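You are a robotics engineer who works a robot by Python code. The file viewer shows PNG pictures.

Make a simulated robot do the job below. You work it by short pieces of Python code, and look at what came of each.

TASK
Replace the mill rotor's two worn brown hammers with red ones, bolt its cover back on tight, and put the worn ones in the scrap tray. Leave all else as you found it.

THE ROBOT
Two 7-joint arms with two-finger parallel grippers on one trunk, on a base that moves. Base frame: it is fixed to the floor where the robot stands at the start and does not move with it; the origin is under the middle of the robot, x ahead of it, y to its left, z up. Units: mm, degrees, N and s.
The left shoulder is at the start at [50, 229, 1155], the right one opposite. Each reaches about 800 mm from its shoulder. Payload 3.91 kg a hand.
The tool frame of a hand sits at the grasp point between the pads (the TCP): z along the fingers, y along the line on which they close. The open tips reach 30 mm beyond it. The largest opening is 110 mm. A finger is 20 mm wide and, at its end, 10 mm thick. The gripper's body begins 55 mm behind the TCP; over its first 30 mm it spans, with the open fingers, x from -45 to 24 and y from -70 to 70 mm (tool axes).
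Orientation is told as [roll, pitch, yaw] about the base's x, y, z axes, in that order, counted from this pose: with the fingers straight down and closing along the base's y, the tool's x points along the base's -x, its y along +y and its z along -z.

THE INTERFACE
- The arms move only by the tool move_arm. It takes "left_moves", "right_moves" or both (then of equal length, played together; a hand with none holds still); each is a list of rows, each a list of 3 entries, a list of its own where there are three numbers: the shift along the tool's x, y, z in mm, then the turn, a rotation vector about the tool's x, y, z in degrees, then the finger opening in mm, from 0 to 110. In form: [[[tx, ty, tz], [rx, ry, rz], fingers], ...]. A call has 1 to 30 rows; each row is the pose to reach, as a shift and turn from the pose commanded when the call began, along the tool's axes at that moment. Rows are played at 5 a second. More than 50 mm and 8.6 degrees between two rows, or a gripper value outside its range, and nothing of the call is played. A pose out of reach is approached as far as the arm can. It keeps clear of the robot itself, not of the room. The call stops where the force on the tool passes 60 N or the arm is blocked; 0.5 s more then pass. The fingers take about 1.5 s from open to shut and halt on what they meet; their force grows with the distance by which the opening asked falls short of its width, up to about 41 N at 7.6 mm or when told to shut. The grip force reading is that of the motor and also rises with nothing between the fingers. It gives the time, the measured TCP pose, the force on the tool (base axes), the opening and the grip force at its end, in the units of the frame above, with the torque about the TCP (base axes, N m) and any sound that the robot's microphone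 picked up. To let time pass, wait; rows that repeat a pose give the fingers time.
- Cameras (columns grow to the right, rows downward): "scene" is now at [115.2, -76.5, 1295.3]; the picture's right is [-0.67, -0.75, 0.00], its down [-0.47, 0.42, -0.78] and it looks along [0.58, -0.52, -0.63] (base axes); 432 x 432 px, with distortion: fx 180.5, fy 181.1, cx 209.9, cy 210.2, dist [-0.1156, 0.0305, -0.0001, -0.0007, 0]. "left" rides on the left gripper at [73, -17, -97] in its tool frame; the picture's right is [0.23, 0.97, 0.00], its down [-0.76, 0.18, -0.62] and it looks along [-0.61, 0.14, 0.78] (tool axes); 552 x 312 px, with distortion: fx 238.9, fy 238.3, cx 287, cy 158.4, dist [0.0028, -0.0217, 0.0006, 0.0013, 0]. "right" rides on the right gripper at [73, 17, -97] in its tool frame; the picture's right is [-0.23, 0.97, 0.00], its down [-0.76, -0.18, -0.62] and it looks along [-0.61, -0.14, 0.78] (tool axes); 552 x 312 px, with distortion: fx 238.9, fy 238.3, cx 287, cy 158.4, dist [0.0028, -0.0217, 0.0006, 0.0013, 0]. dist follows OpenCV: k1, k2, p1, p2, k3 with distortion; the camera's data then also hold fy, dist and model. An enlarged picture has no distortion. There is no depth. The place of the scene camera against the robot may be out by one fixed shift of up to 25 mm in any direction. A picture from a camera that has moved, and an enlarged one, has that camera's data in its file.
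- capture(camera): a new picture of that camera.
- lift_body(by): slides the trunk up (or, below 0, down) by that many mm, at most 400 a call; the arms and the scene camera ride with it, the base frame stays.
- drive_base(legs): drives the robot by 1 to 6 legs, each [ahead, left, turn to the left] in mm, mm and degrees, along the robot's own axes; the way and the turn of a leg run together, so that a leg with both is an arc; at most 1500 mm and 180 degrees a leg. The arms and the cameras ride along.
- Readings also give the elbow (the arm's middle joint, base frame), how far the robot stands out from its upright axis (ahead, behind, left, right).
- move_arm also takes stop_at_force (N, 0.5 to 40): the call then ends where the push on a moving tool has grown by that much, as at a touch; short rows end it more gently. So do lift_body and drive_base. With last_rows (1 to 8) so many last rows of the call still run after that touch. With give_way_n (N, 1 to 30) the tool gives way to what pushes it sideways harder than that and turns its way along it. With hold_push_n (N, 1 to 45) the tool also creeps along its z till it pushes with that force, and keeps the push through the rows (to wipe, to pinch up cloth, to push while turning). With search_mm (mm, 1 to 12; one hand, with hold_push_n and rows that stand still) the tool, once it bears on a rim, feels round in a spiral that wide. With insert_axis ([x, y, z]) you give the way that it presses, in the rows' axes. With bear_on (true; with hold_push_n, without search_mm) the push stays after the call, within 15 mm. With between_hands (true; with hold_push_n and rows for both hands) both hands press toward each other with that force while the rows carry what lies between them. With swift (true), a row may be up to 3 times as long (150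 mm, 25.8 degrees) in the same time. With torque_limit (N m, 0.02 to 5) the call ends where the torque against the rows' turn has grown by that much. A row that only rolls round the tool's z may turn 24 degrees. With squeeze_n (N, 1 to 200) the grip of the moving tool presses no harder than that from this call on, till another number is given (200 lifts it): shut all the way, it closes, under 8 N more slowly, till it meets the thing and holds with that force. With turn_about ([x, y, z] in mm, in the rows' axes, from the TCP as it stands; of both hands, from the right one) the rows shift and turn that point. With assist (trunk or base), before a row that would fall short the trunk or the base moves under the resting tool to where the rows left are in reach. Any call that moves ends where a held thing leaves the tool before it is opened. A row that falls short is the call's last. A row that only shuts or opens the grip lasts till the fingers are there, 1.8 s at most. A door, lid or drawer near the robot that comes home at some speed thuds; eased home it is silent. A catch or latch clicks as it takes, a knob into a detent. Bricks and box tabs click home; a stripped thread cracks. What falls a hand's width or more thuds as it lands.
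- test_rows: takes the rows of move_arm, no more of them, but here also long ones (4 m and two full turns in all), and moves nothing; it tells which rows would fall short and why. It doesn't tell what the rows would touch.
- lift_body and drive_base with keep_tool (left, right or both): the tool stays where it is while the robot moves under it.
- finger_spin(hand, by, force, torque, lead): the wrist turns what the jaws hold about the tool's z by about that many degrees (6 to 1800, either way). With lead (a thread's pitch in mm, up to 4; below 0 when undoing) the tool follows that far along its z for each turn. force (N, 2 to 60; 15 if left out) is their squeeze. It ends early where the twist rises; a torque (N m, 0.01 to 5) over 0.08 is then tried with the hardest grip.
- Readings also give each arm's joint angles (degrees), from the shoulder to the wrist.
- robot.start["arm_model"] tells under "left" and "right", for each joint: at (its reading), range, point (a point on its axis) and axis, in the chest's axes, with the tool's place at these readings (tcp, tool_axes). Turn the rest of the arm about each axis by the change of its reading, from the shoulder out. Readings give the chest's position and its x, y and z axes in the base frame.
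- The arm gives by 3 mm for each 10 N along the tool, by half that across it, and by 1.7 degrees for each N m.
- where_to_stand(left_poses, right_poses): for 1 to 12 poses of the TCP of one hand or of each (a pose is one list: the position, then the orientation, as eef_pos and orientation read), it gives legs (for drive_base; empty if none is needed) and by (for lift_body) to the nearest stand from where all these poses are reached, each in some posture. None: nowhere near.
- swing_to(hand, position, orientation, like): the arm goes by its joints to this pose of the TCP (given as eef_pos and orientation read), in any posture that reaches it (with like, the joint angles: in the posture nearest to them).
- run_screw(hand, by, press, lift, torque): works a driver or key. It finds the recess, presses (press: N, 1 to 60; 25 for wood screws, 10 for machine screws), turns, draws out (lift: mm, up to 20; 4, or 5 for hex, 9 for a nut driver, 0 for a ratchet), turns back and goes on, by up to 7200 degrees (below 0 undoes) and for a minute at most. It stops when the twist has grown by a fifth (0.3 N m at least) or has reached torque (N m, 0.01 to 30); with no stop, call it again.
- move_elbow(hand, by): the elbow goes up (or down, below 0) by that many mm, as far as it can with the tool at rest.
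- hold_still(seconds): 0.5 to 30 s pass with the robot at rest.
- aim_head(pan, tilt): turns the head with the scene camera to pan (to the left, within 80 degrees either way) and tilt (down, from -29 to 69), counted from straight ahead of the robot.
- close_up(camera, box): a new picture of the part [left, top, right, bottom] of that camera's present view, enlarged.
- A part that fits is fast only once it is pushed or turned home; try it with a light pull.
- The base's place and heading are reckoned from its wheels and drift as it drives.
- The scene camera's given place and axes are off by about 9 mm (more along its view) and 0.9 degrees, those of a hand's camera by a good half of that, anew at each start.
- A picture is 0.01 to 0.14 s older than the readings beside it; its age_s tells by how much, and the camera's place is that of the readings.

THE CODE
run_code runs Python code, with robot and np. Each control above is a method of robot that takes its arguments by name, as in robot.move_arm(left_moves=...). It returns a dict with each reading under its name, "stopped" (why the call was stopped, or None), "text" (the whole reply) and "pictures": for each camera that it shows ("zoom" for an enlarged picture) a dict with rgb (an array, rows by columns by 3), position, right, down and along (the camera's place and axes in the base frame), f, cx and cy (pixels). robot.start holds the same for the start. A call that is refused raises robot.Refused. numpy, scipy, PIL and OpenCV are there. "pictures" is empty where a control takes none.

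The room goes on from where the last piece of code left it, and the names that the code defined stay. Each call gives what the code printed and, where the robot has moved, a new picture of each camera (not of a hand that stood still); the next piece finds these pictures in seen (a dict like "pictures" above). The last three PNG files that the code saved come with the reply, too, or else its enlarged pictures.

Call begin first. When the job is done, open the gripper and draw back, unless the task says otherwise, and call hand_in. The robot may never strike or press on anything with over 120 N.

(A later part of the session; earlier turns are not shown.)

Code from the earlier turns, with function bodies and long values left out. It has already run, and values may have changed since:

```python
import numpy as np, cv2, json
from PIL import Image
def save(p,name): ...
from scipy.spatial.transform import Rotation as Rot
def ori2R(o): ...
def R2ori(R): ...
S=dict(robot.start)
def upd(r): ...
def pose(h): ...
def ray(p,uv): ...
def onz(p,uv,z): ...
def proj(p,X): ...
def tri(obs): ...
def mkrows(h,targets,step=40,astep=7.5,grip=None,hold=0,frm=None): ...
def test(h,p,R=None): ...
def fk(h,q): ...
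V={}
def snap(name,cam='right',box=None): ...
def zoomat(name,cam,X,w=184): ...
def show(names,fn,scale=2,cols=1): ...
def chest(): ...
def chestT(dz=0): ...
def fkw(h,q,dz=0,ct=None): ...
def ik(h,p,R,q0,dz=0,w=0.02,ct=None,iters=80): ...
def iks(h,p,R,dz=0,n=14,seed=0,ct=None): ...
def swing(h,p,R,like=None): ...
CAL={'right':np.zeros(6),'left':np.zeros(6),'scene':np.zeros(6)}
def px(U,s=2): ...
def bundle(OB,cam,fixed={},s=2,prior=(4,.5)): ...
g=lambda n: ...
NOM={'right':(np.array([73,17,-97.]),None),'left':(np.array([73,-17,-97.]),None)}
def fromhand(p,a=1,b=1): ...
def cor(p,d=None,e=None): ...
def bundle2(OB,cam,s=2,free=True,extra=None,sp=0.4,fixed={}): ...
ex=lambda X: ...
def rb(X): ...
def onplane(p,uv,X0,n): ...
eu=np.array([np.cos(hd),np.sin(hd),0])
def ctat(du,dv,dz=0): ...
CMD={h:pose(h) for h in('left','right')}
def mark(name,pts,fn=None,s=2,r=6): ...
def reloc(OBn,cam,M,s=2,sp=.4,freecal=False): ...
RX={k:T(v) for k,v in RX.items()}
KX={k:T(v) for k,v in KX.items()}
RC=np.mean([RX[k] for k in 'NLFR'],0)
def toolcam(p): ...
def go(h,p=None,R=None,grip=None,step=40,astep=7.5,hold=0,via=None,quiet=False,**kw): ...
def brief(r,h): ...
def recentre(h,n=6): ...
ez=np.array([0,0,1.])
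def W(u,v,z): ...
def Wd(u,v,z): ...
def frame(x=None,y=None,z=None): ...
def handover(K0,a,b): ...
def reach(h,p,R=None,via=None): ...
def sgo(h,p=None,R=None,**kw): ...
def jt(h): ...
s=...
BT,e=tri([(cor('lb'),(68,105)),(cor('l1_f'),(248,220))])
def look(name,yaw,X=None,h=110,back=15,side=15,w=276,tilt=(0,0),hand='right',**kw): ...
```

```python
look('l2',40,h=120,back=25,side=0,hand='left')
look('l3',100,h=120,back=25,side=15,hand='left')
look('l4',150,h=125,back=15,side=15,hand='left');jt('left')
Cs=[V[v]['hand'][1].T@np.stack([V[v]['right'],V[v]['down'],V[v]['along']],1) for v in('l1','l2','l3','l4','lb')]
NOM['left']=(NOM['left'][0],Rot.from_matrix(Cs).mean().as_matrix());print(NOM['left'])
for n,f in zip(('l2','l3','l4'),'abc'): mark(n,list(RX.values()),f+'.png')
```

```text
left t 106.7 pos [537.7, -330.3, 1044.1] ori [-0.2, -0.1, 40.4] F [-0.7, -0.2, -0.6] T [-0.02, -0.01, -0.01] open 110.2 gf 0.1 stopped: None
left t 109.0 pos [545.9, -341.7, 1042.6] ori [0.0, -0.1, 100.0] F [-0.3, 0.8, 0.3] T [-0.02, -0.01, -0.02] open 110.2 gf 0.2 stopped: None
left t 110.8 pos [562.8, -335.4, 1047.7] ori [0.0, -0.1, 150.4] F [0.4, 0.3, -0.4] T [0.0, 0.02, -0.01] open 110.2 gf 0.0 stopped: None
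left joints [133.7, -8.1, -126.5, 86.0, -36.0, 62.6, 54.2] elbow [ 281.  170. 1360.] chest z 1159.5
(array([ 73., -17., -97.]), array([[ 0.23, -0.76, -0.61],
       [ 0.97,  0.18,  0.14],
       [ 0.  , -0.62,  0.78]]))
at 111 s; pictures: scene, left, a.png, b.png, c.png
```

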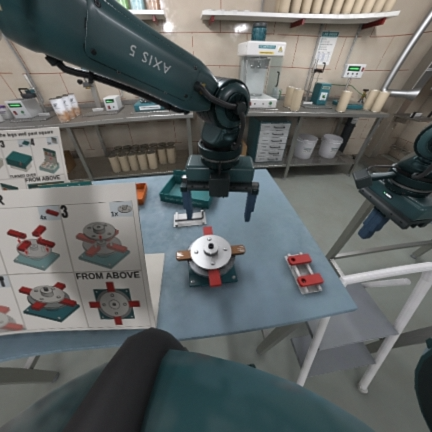

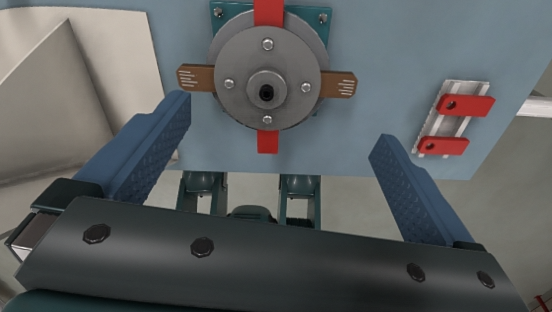

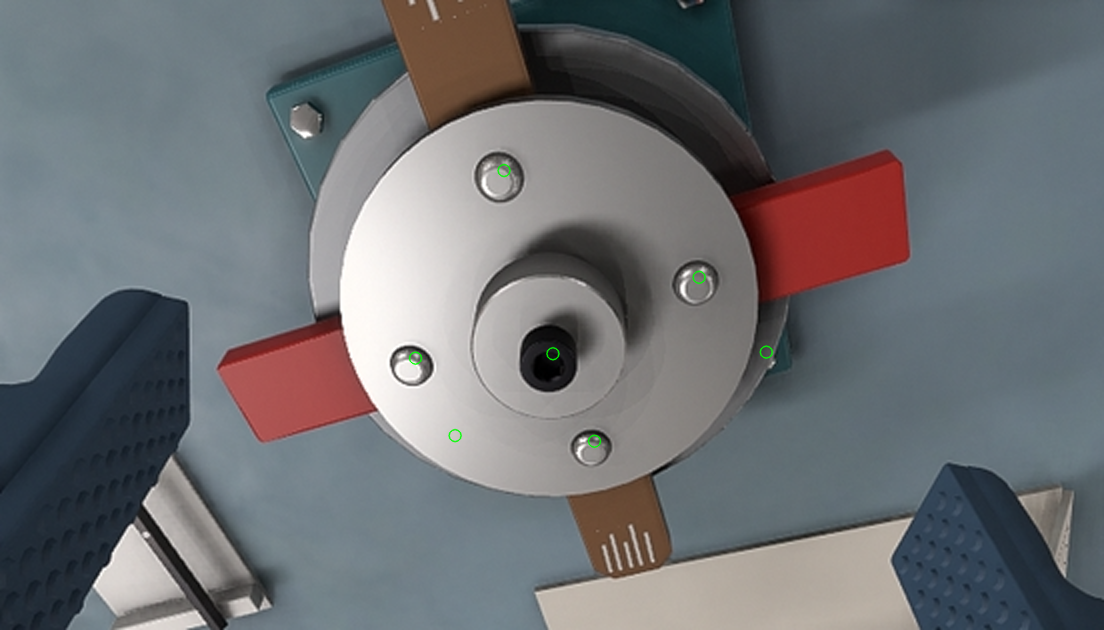

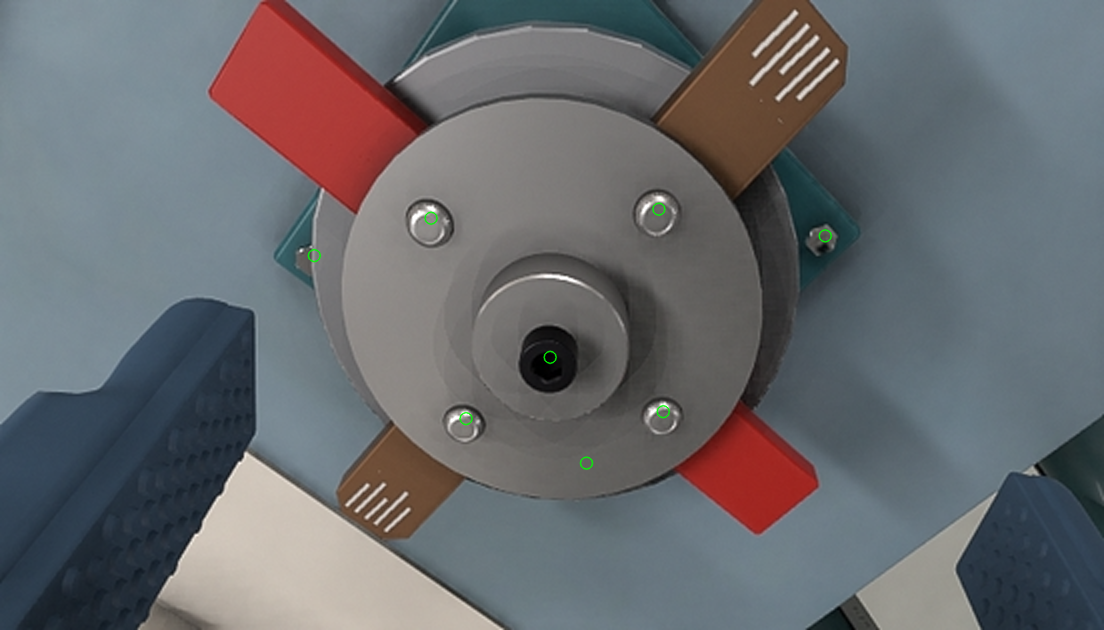

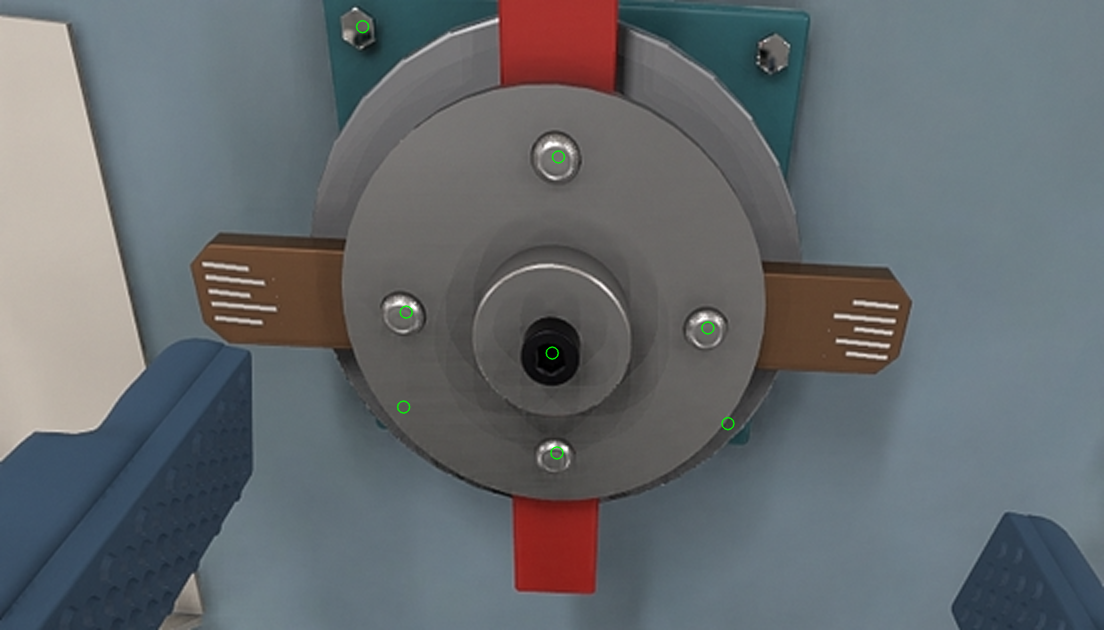

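```python
OL={'l1':dict(N=(595,186),L=(689,359),F=(523,447),R=(417,296),B=(558,360),NR=(408,17),NL=(779,116)),
'l2':dict(R=(499,181),N=(696,287),L=(591,451),F=(411,369),B=(548,364)),
'l3':dict(F=(429,227),R=(657,217),N=(662,419),L=(464,427),B=(548,366),NR=(822,240)),
'l4':dict(F=(555,161),R=(706,332),N=(554,460),L=(403,317),B=(550,360),FL=(358,28))}
TL,x=reloc(OL,'left',RX,freecal=True)
CAL['left']=CAL['left']+x[4:10]; DL=x[:3].copy()
tc=toolcam('l4');print(tc['position'],onz(tc,px([(251,351),(251,468),(1008,513),(952,609)]),30))
def rect(name,C,z=None,half=15,res=0.05,gamma=1,ax=None):
    p=cor(name);n=int(2*half/res);g=(np.arange(n)-(n-1)/2)*res;C=np.array(C,float).copy()
    if z is not None: C[2]=z
    ex_,ey_=(np.array([0,-1.,0]),np.array([-1.,0,0])) if ax is None else ax   # picture right = -y, down = -x
    G=C+g[None,:,None]*ex_+g[:,None,None]*ey_
    uv=proj(p,G.reshape(-1,3)).reshape(n,n,2).astype(np.float32)
    im=cv2.remap(p['rgb'],uv[...,0],uv[...,1],cv2.INTER_CUBIC)
    return (255*(im/255.)**gamma).astype(np.uint8)
zoomat('s1','left',RX['B']+DL,92)
im=rect('s1',RX['B']+DL,half=10,res=0.04,gamma=.45)
im2=np.clip((rect('s1',RX['B']+DL,half=10,res=0.04).astype(float))*7,0,255).astype(np.uint8)
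Image.fromarray(np.hstack([im,im2])).save('a.png')
Image.fromarray(rect('c5',[554.88,-314.35,0],z=921,half=100,res=0.2)).save('b.png')
```

```text
shift [0.36 0.12 0.19 0.02] dcal [-0.67 -2.39  1.   -0.08  0.16  0.22] rms 0.29459264838370103 sd [0.38 0.38 0.96 0.49 0.93 0.8  0.86 0.12 0.31 0.39]
[ 74.06 -17.93 -94.73] [[ 10.15 -56.61  30.  ]
 [ -8.91 -56.95  30.  ]
 [  9.35  58.21  30.  ]
 [-10.42  57.98  30.  ]]
at 111 s; pictures: a.png, b.png
```

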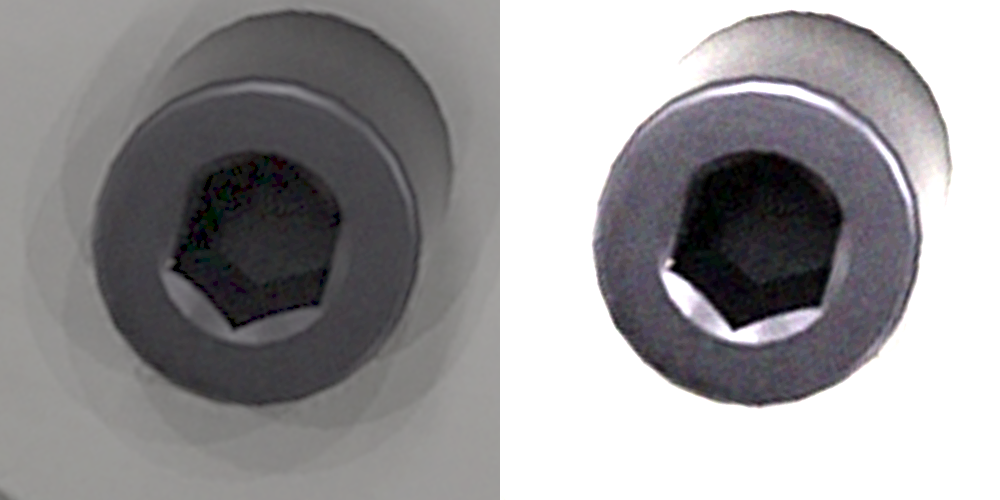

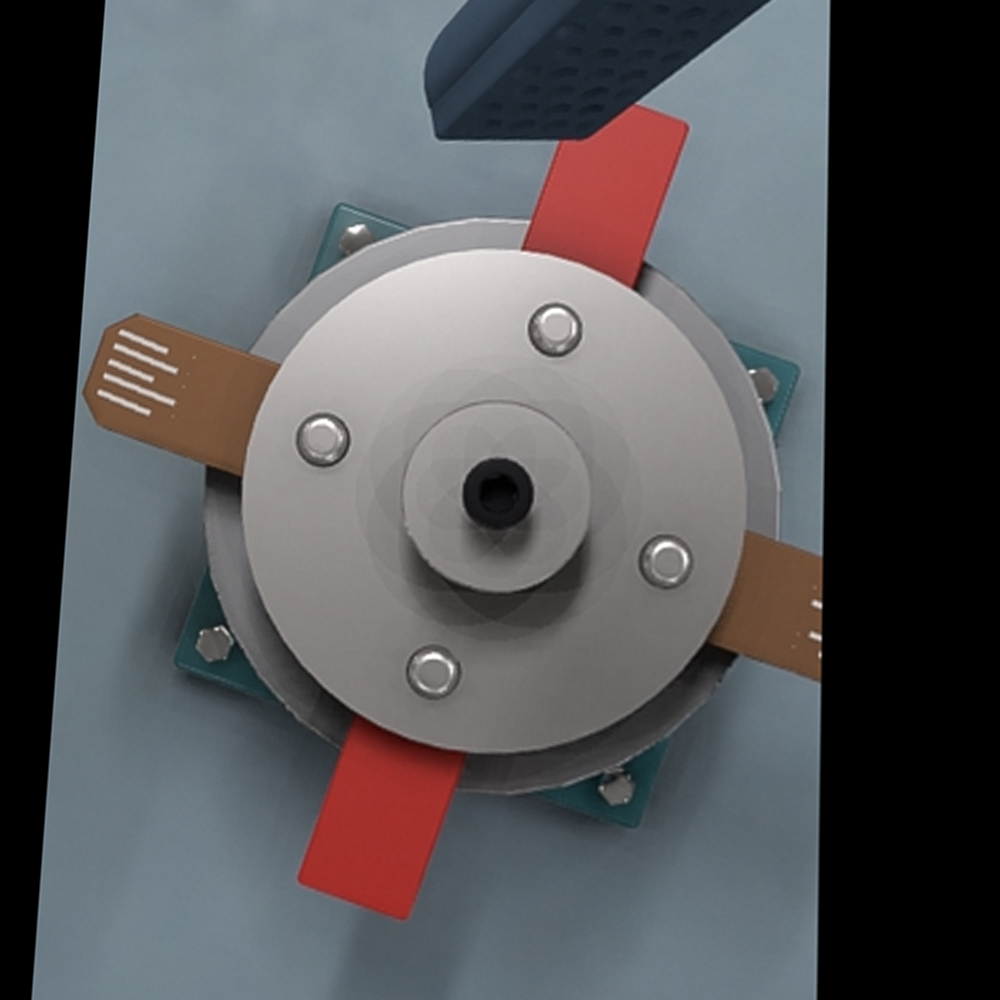

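```python
r=sgo('left',W(330,-80,1150),ori2R([0,0,60]),grip=30)
r=sgo('left',W(260,30,1190),ori2R([0,0,-19]),hold=1);jt('left'); recentre('left')
ka=KX['LE']-KX['six'];ka[2]=0;ka/=np.linalg.norm(ka);kb=np.array([ka[1],-ka[0],0])
KG=KX['six']+ka*24; KG[2]=896
RK=frame(x=ka,z=-ez);print(KG,R2ori(RK),rb(KG))
r=sgo('right',W(450,-230,1040),RK,grip=26,hold=1);jt('right')
r=sgo('right',KG+[0,0,60],RK,hold=2);jt('right');recentre('right')
zoomat('kp','right',KX['six'],276)
mark('kp',[KX[k] for k in('six','LE','SE','rl1','rl4','rr1')]+[KG-[0,0,17.6]],'a.png');
```

```text
left t 113.7 pos [491.7, -314.1, 1150.7] ori [-0.4, 0.2, 60.2] F [-1.3, -0.5, -0.2] T [0.01, 0.01, 0.01] open 30.3 gf 0.0 stopped: None
left t 116.4 pos [460.3, -188.0, 1190.2] ori [0.0, 0.0, -19.0] F [0.0, 0.2, -0.4] T [-0.03, -0.02, 0.03] open 30.3 gf 0.1 stopped: None
left joints [125.5, 22.0, -79.1, 114.7, -49.7, 96.3, -81.8] elbow [ 289.  326. 1335.] chest z 1160.4
offset left [ 0.89  0.47  0.74 -0.06 -0.04  0.13] from 6 sd [0.54 0.43 0.59 0.15 0.14 0.22]
[ 731.27 -297.32  896.  ] [   0.      0.   -109.54] [552.13  15.46 896.  ]
right t 118.3 pos [555.3, -494.4, 1040.8] ori [0.0, -0.4, -109.3] F [-0.4, -0.3, -0.3] T [0.01, -0.02, 0.04] open 26.2 gf 0.0 stopped: None
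right joints [110.1, 49.9, -103.0, 104.3, -77.2, 89.5, -36.8] elbow [ 250. -455. 1231.] chest z 1160.5
right t 120.2 pos [729.3, -295.8, 955.1] ori [0.1, -0.3, -109.4] F [0.0, -0.2, 0.7] T [0.05, -0.02, 0.0] open 26.2 gf 0.0 stopped: None
right joints [95.7, 0.2, -104.2, 55.8, -77.4, 81.9, -35.6] elbow [ 358. -214. 1182.] chest z 1158.5
offset right [-1.01  1.32  0.17 -0.32  0.01  0.19] from 3 sd [0.68 0.17 0.76 0.05 0.1  0.04]
at 120 s; pictures: scene, right, left, a.png
```

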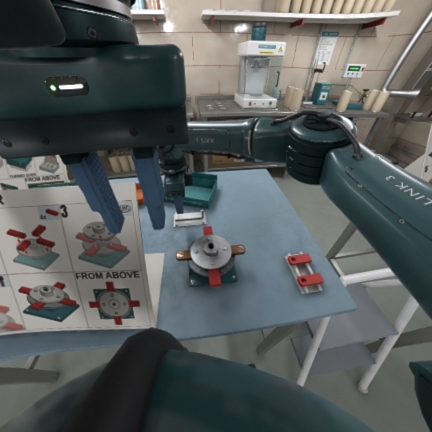

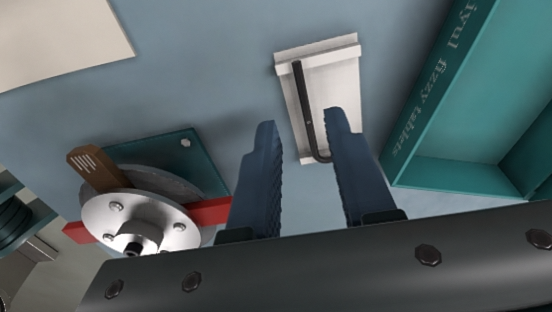

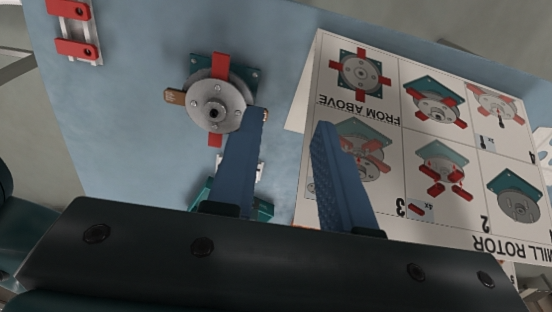

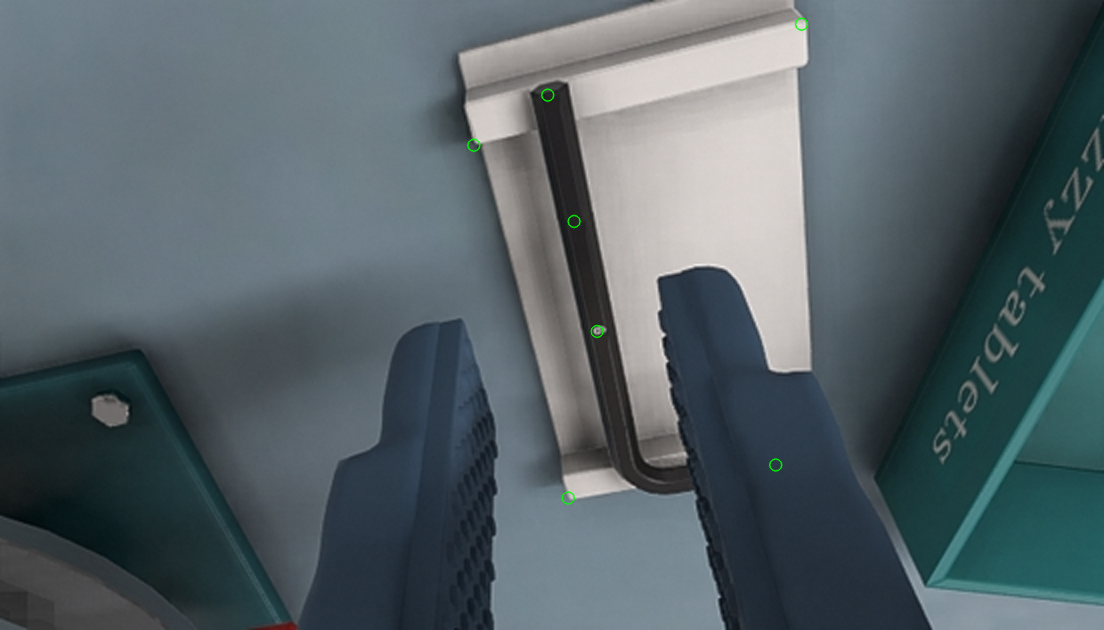

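```python
r=sgo('right',KG+[0,0,15],RK,step=20,grip=22)
r=sgo('right',KG,RK,step=3,stop_at_force=4,hold=1)
zoomat('kp2','right',KX['six']+ka*10,230)
if not r['stopped']:
    r=go('right',grip=0,hold=2,squeeze_n=25)
    zoomat('kp3','right',KX['six']+ka*10,230)
    show(['kp2'],'a.png');show(['kp3'],'b.png')
KPICK=pose('right'); KPICKC=CMD['right']
```

```text
right t 121.2 pos [730.5, -297.1, 911.0] ori [-0.1, 0.2, -109.2] F [-0.2, 0.4, 0.1] T [0.02, -0.02, 0.03] open 22.3 gf 0.1 stopped: None
right t 122.6 pos [730.7, -297.5, 896.5] ori [-0.1, 0.2, -109.2] F [-0.8, 0.7, -0.2] T [0.0, 0.01, -0.02] open 22.3 gf 0.0 stopped: None
right t 124.1 pos [730.7, -297.3, 896.3] ori [-0.1, 0.3, -109.2] F [0.4, 0.5, -0.2] T [-0.02, -0.02, -0.02] open 5.9 gf 25.4 stopped: None
at 124 s; pictures: scene, right, a.png, b.png
```

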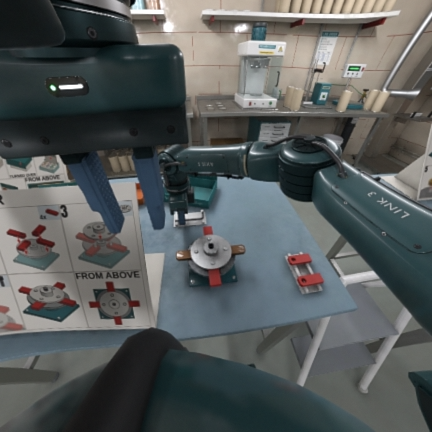

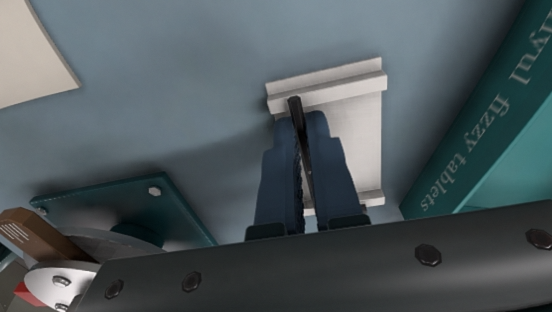

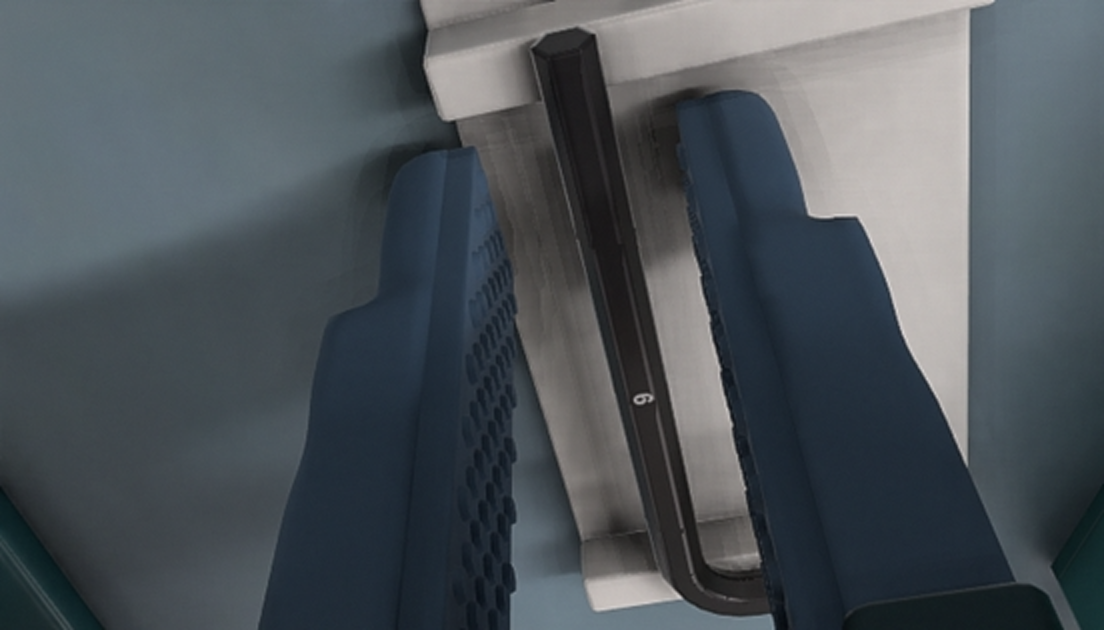

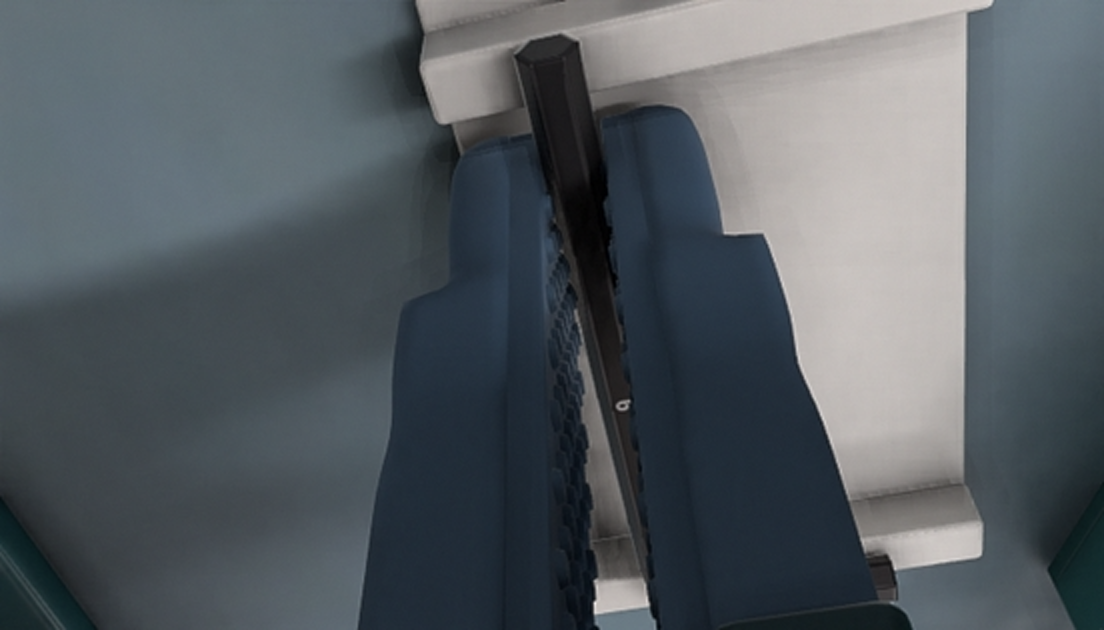

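```python
r=sgo('right',KG+[0,0,25],RK,step=6,hold=3)
snap('kp4','right',[230,70,414,260]);
r=sgo('right',KG+[0,0,110],RK,step=20,hold=3)
snap('kp5','right',[230,70,414,260]);
show(['kp4','kp5'],'a.png',scale=1.5,cols=2)
```

```text
right t 125.8 pos [731.8, -298.1, 920.9] ori [-0.1, 0.3, -109.2] F [-0.5, -0.3, 0.5] T [0.01, 0.03, -0.03] open 5.9 gf 25.1 stopped: None
right t 127.5 pos [729.5, -298.4, 1006.8] ori [-0.1, 0.3, -109.2] F [0.0, -0.2, 0.0] T [-0.01, -0.01, -0.01] open 5.9 gf 25.4 stopped: None
at 128 s; pictures: scene, right, a.png
```

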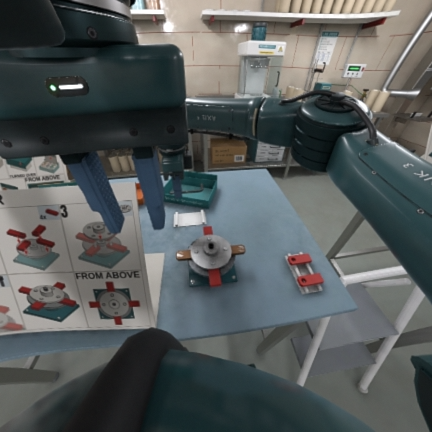

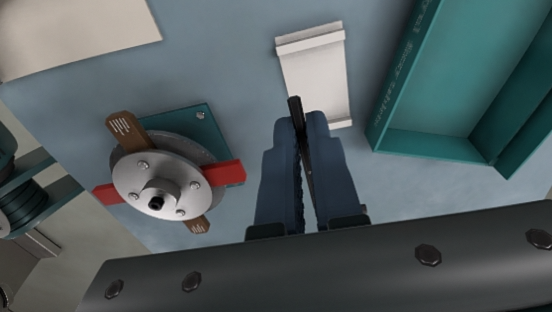

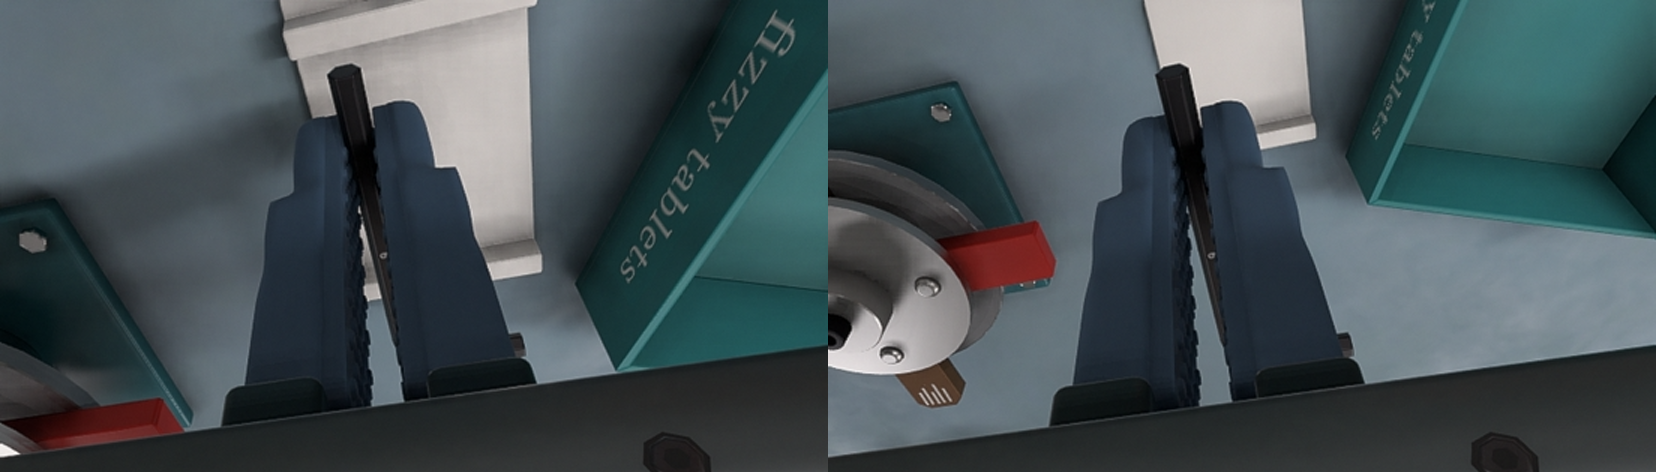

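```python
tc=toolcam('l4_f');print(onplane(tc,[(77,197),(484,250),(14,277),(528,311)],np.array([24,0,0.]),np.array([1,0,0.])))
K0=W(300,-150,1080);ha=eu;hb=Wd(0,-.5,-.866);hn=np.cross(hb,ha)
RHO=(K0+ha*68.4+hn*20.9,frame(x=ha,z=-hn)); LHO=(K0+ha*6-hb*20,frame(x=-ha,z=hb))
print(R2ori(RHO[1]),R2ori(LHO[1]))
r=sgo('right',W(440,-230,1070),ori2R([0,0,-150]),step=30);jt('right')
r=sgo('right',W(400,-230,1080),ori2R([0,0,-199]),step=30);jt('right')
r=sgo('right',RHO[0]+hn*40,RHO[1],step=30,hold=1);jt('right')
r=sgo('right',RHO[0],RHO[1],step=30,hold=1);jt('right')
r=upd(robot.aim_head(pan=-30,tilt=50))
```

```text
[[ 24.   -55.24 -58.15]
 [ 24.    53.84 -57.16]
 [ 24.   -55.07 -77.11]
 [ 24.    55.55 -74.26]]
[-60.   -0.  161.2] [-30.    0.  -18.8]
right t 130.0 pos [546.1, -493.5, 1069.7] ori [-0.2, 0.2, -150.4] F [0.1, -0.8, 0.0] T [-0.01, -0.02, 0.0] open 5.9 gf 24.8 stopped: None
right joints [115.6, 50.5, -104.5, 105.1, -73.1, 91.1, 3.9] elbow [ 242. -455. 1248.] chest z 1159.9
right t 131.8 pos [505.9, -481.3, 1078.9] ori [-0.2, 0.1, 160.9] F [0.7, 0.0, 0.3] T [0.03, 0.01, -0.05] open 5.9 gf 25.2 stopped: None
right joints [121.4, 54.5, -107.0, 113.9, -70.2, 90.9, 57.0] elbow [ 218. -471. 1257.] chest z 1160.0
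right t 133.8 pos [486.4, -444.1, 1110.2] ori [-60.3, 0.2, 161.3] F [-0.4, 0.5, -0.7] T [-0.01, 0.0, 0.02] open 5.9 gf 25.3 stopped: None
right joints [105.6, 80.4, -98.3, 117.6, -32.3, 61.5, 24.9] elbow [ 119. -531. 1176.] chest z 1159.5
right t 134.5 pos [497.4, -411.7, 1090.5] ori [-60.2, 0.2, 161.4] F [-0.1, -0.7, 0.6] T [0.03, -0.02, 0.03] open 5.9 gf 25.3 stopped: None
right joints [102.9, 76.5, -99.3, 120.8, -34.9, 53.9, 26.4] elbow [ 139. -527. 1175.] chest z 1159.5
at 136 s; pictures: scene, right
```

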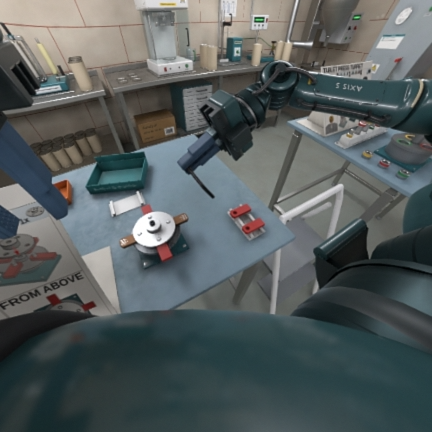

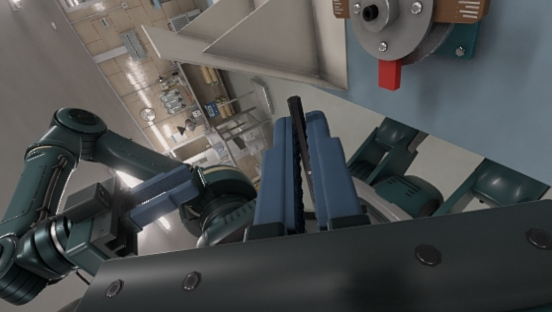

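```python
recentre('right')
print(reach('left',LHO[0],LHO[1],via=[(LHO[0]-hb*110,LHO[1])]))
r=sgo('left',LHO[0]-hb*110,LHO[1],grip=30,hold=1);jt('left')
r=sgo('left',LHO[0]-hb*55,LHO[1],step=20,hold=2);jt('left')
def keypts_right():
    p,R=CMD['right']
    return p+np.array([[23.4,0,20.9],[-24,0,17.9],[-68.4,0,20.9],[-68.4,33.1,20.9]])@R.T
zoomat('ho1','left',K0+ha*20,276);mark('ho1',keypts_right(),'a.png')
zoomat('ho2','scene',K0,100);show(['ho2'],'b.png')
```

```text
offset right [-0.99 -0.97 -0.15  0.23 -0.13  0.08] from 6 sd [1.   0.37 0.56 0.07 0.11 0.26]
(True, 'every row is in reach')
left t 137.7 pos [467.5, -311.7, 1192.0] ori [-29.8, 0.2, -18.9] F [0.2, -0.2, -0.7] T [-0.02, -0.03, 0.03] open 30.3 gf 0.1 stopped: None
left joints [115.1, 17.7, -77.1, 108.1, -63.4, 71.0, -83.5] elbow [ 321.  302. 1292.] chest z 1159.0
left t 139.0 pos [456.7, -337.7, 1143.9] ori [-30.2, -0.1, -18.9] F [-0.3, 0.4, 0.3] T [0.01, -0.04, -0.01] open 30.3 gf 0.2 stopped: None
left joints [112.7, 13.6, -82.9, 109.9, -69.9, 64.0, -80.4] elbow [ 331.  282. 1280.] chest z 1159.4
at 139 s; pictures: scene, left, a.png, b.png
```

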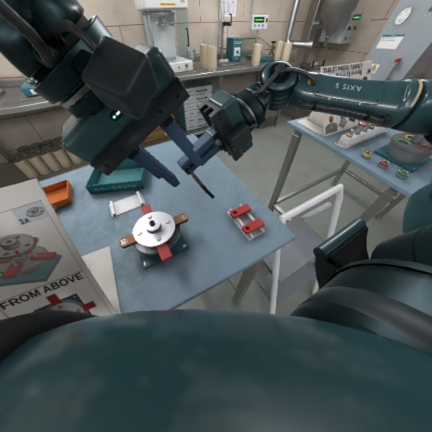

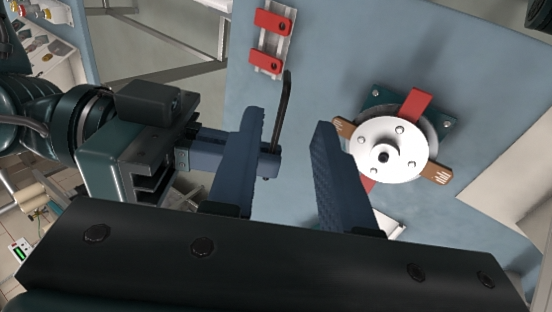

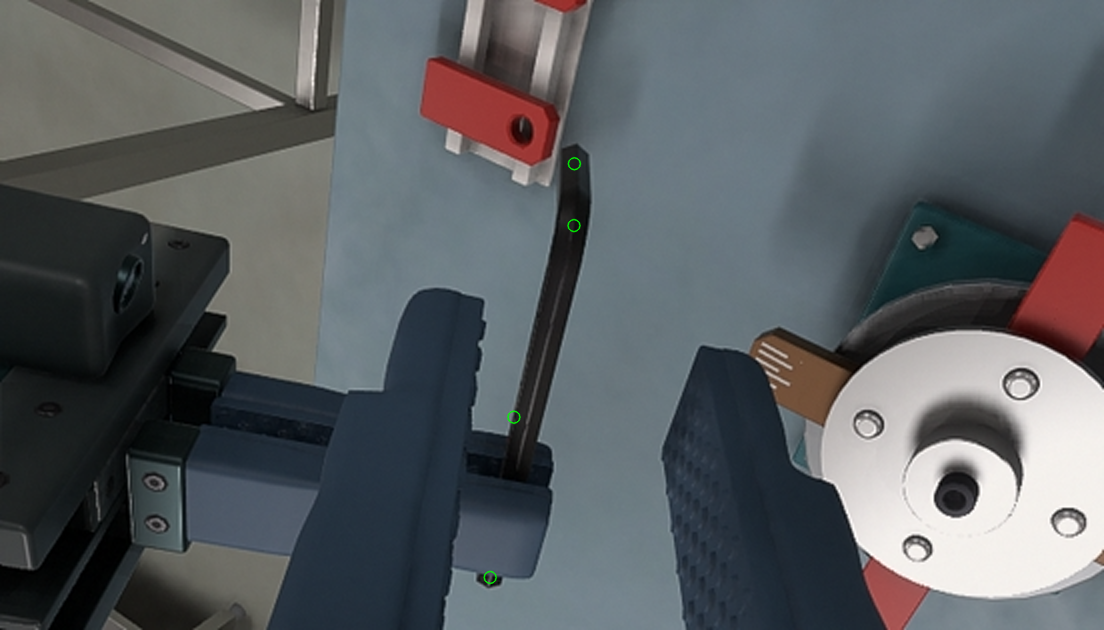

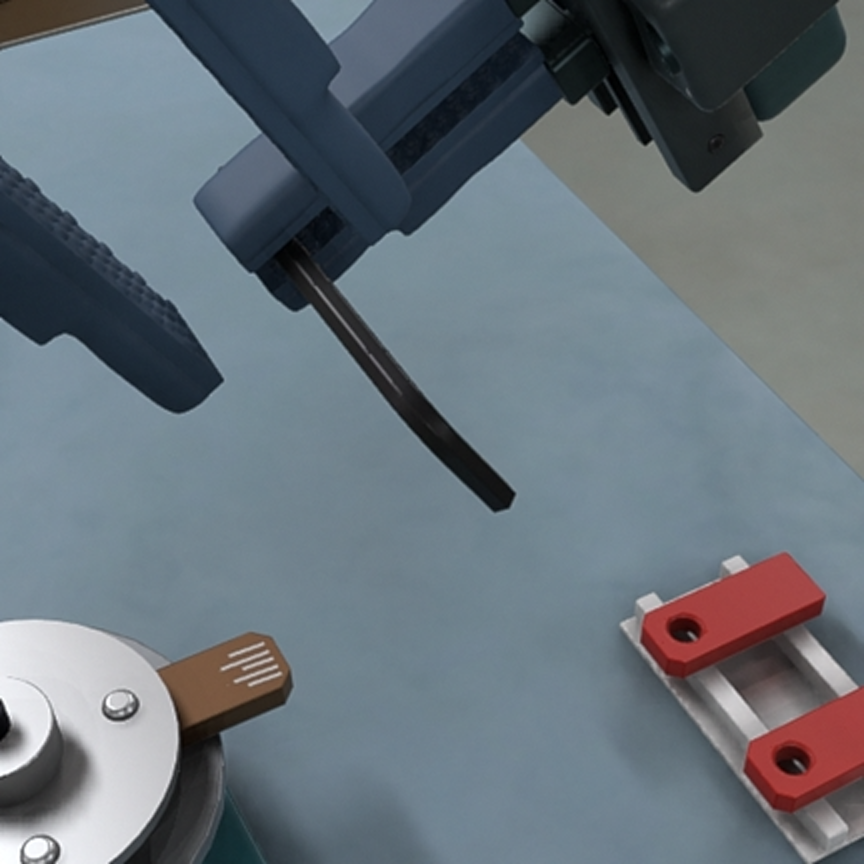

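```python
recentre('left')
LHO=(K0+ha*5-hb*13,frame(x=-ha,z=hb))
r=sgo('left',LHO[0]-hb*22,LHO[1],step=10,grip=24)
r=sgo('left',LHO[0],LHO[1],step=4,stop_at_force=4,hold=2);jt('left')
zoomat('ho1','left',K0+ha*10+hb*10,200);mark('ho1',keypts_right(),'a.png')
zoomat('ho2','scene',K0,80);show(['ho2'],'b.png')
zoomat('ho3','right',K0+ha*10,200);mark('ho3',keypts_right(),'c.png');
```

```text
offset left [ 0.35  0.39 -0.82  0.02  0.05 -0.1 ] from 2 sd [0.97 0.02 0.23 0.24 0.08 0.  ]
left t 140.1 pos [448.4, -357.0, 1109.7] ori [-30.0, -0.1, -19.0] F [-0.5, 0.6, -1.0] T [0.0, -0.01, -0.02] open 24.4 gf 0.0 stopped: None
left t 141.9 pos [444.6, -367.8, 1090.7] ori [-30.1, -0.1, -19.0] F [0.0, -0.4, 0.9] T [-0.03, 0.01, 0.02] open 24.4 gf 0.0 stopped: None
left joints [108.9, 7.7, -88.5, 108.9, -77.7, 58.3, -76.8] elbow [ 345.  250. 1263.] chest z 1159.4
at 142 s; pictures: scene, left, a.png, b.png, c.png
```

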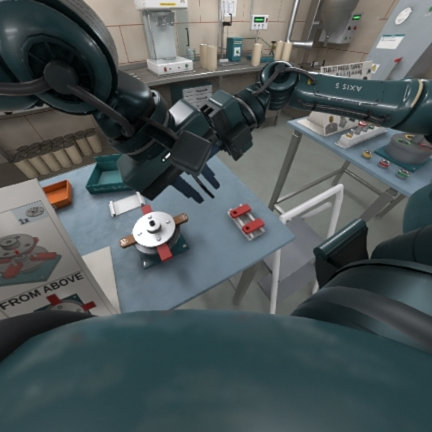

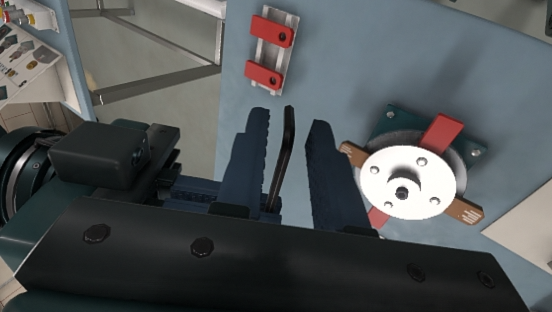

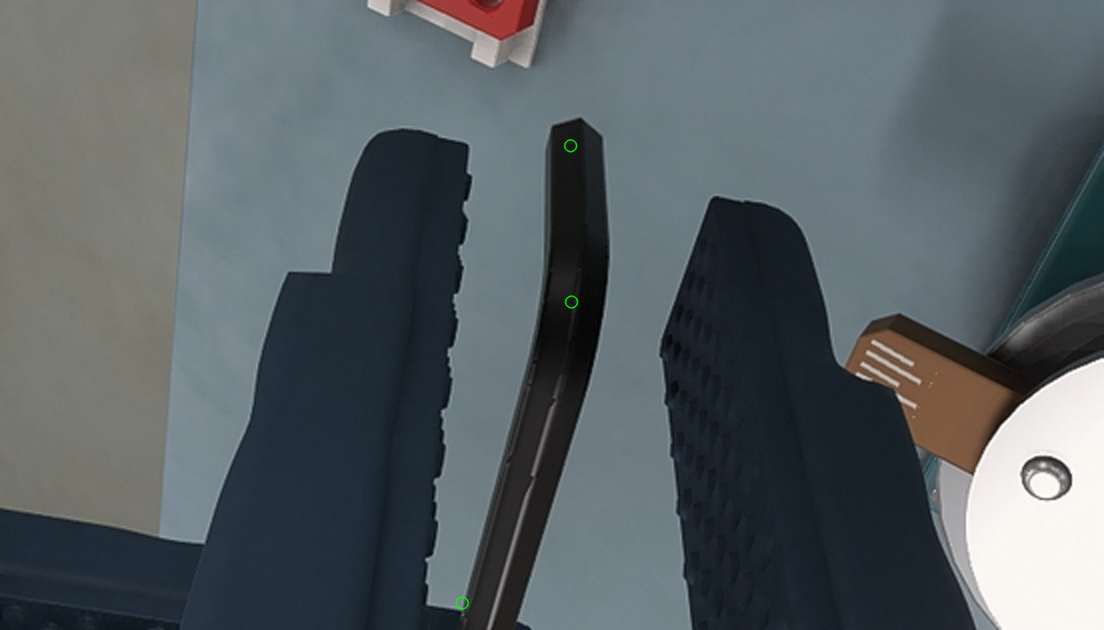

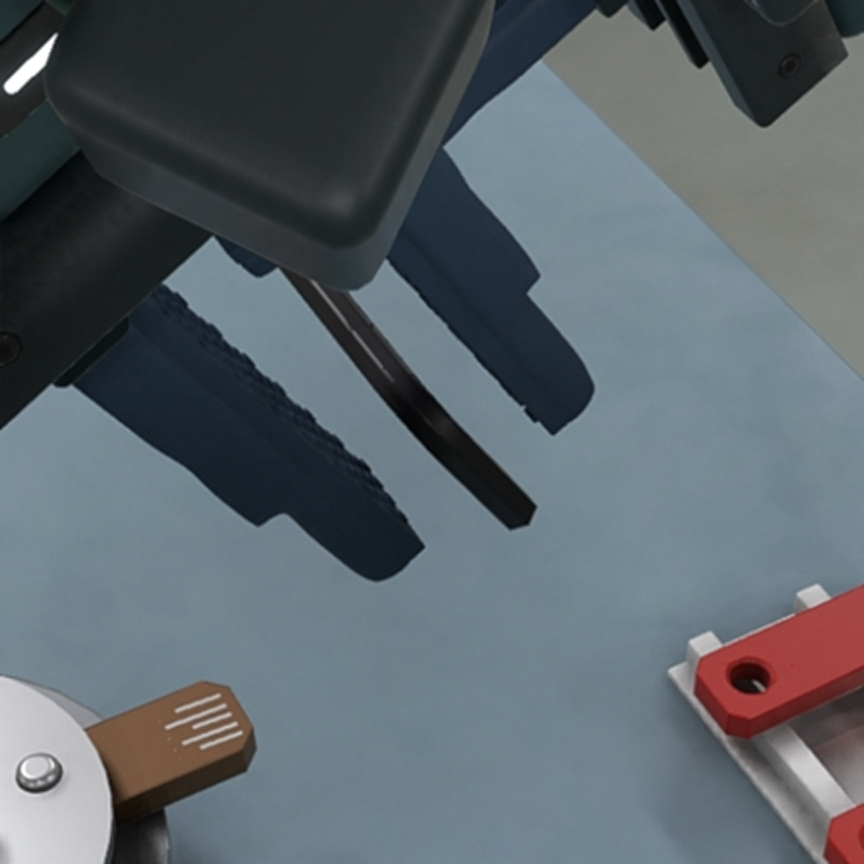

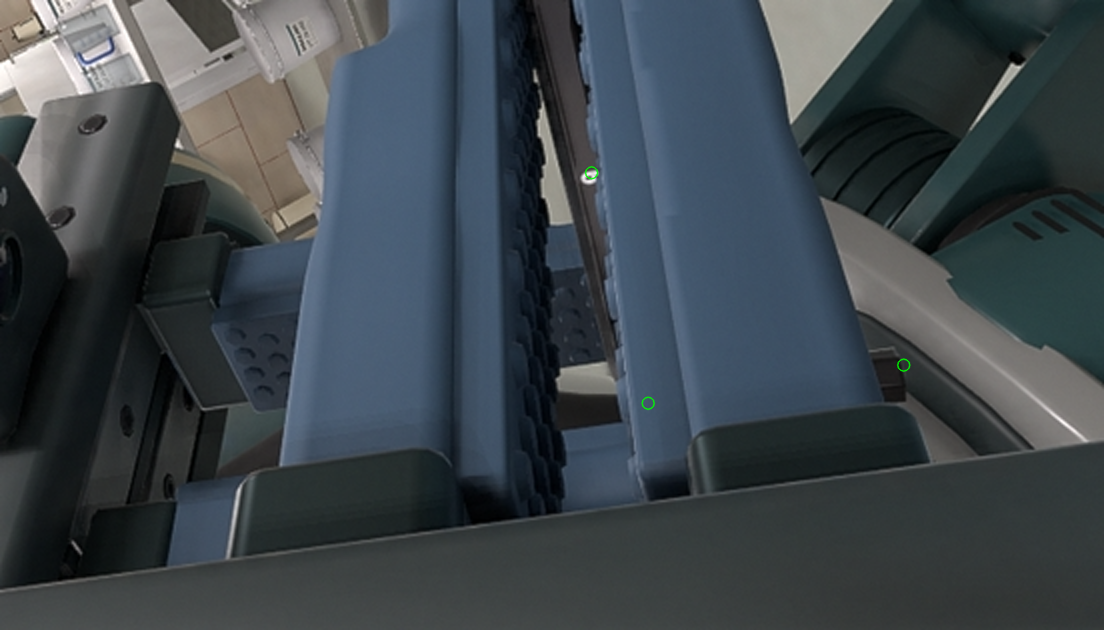

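```python
tc=toolcam('ho1');print('tip vertex',onz(tc,px([(580,119),(551,128),(602,136)]),46))
r=go('left',grip=0,hold=2,squeeze_n=200); brief(r,'right')
assert 3<r['left_opening']<7.5
RHOC,LHOC=CMD['right'],CMD['left']
r=go('right',grip=24,hold=2);brief(r,'left')
r=sgo('right',CMD['right'][0]+hn*60,None,step=15,hold=2)
zoomat('ho4','left',K0+ha*10+hb*10,200);show(['ho4'],'a.png')
zoomat('ho5','right',K0+ha*30+hb*10,276);show(['ho5'],'b.png')
```

```text
tip vertex [[ 7.8   0.   46.  ]
 [ 5.93 -3.03 46.  ]
 [ 6.28  3.02 46.  ]]
left t 143.1 pos [444.8, -367.7, 1090.9] ori [-30.1, -0.1, -19.0] F [-0.3, 0.4, 0.1] T [-0.02, -0.02, 0.04] open 5.1 gf 41.6 stopped: None
right t 143.1 pos [497.7, -411.1, 1090.1] ori [-60.2, 0.2, 161.4] F [-0.1, 0.2, -1.0] T [0.04, -0.03, -0.02] open 5.9 gf 25.3 stopped: None
right t 144.3 pos [497.7, -411.1, 1090.2] ori [-60.2, 0.2, 161.4] F [0.0, 0.5, 0.6] T [-0.05, 0.01, -0.03] open 23.8 gf 0.0 stopped: None
left t 144.3 pos [444.7, -367.7, 1090.8] ori [-30.1, -0.1, -19.0] F [-0.1, -0.3, 0.4] T [0.02, 0.03, -0.02] open 5.1 gf 41.0 stopped: None
right t 145.6 pos [480.8, -460.3, 1122.0] ori [-60.2, 0.2, 161.3] F [-0.2, -0.2, 0.0] T [0.01, 0.03, -0.01] open 23.8 gf 0.0 stopped: None
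at 146 s; pictures: scene, right, left, a.png, b.png
```

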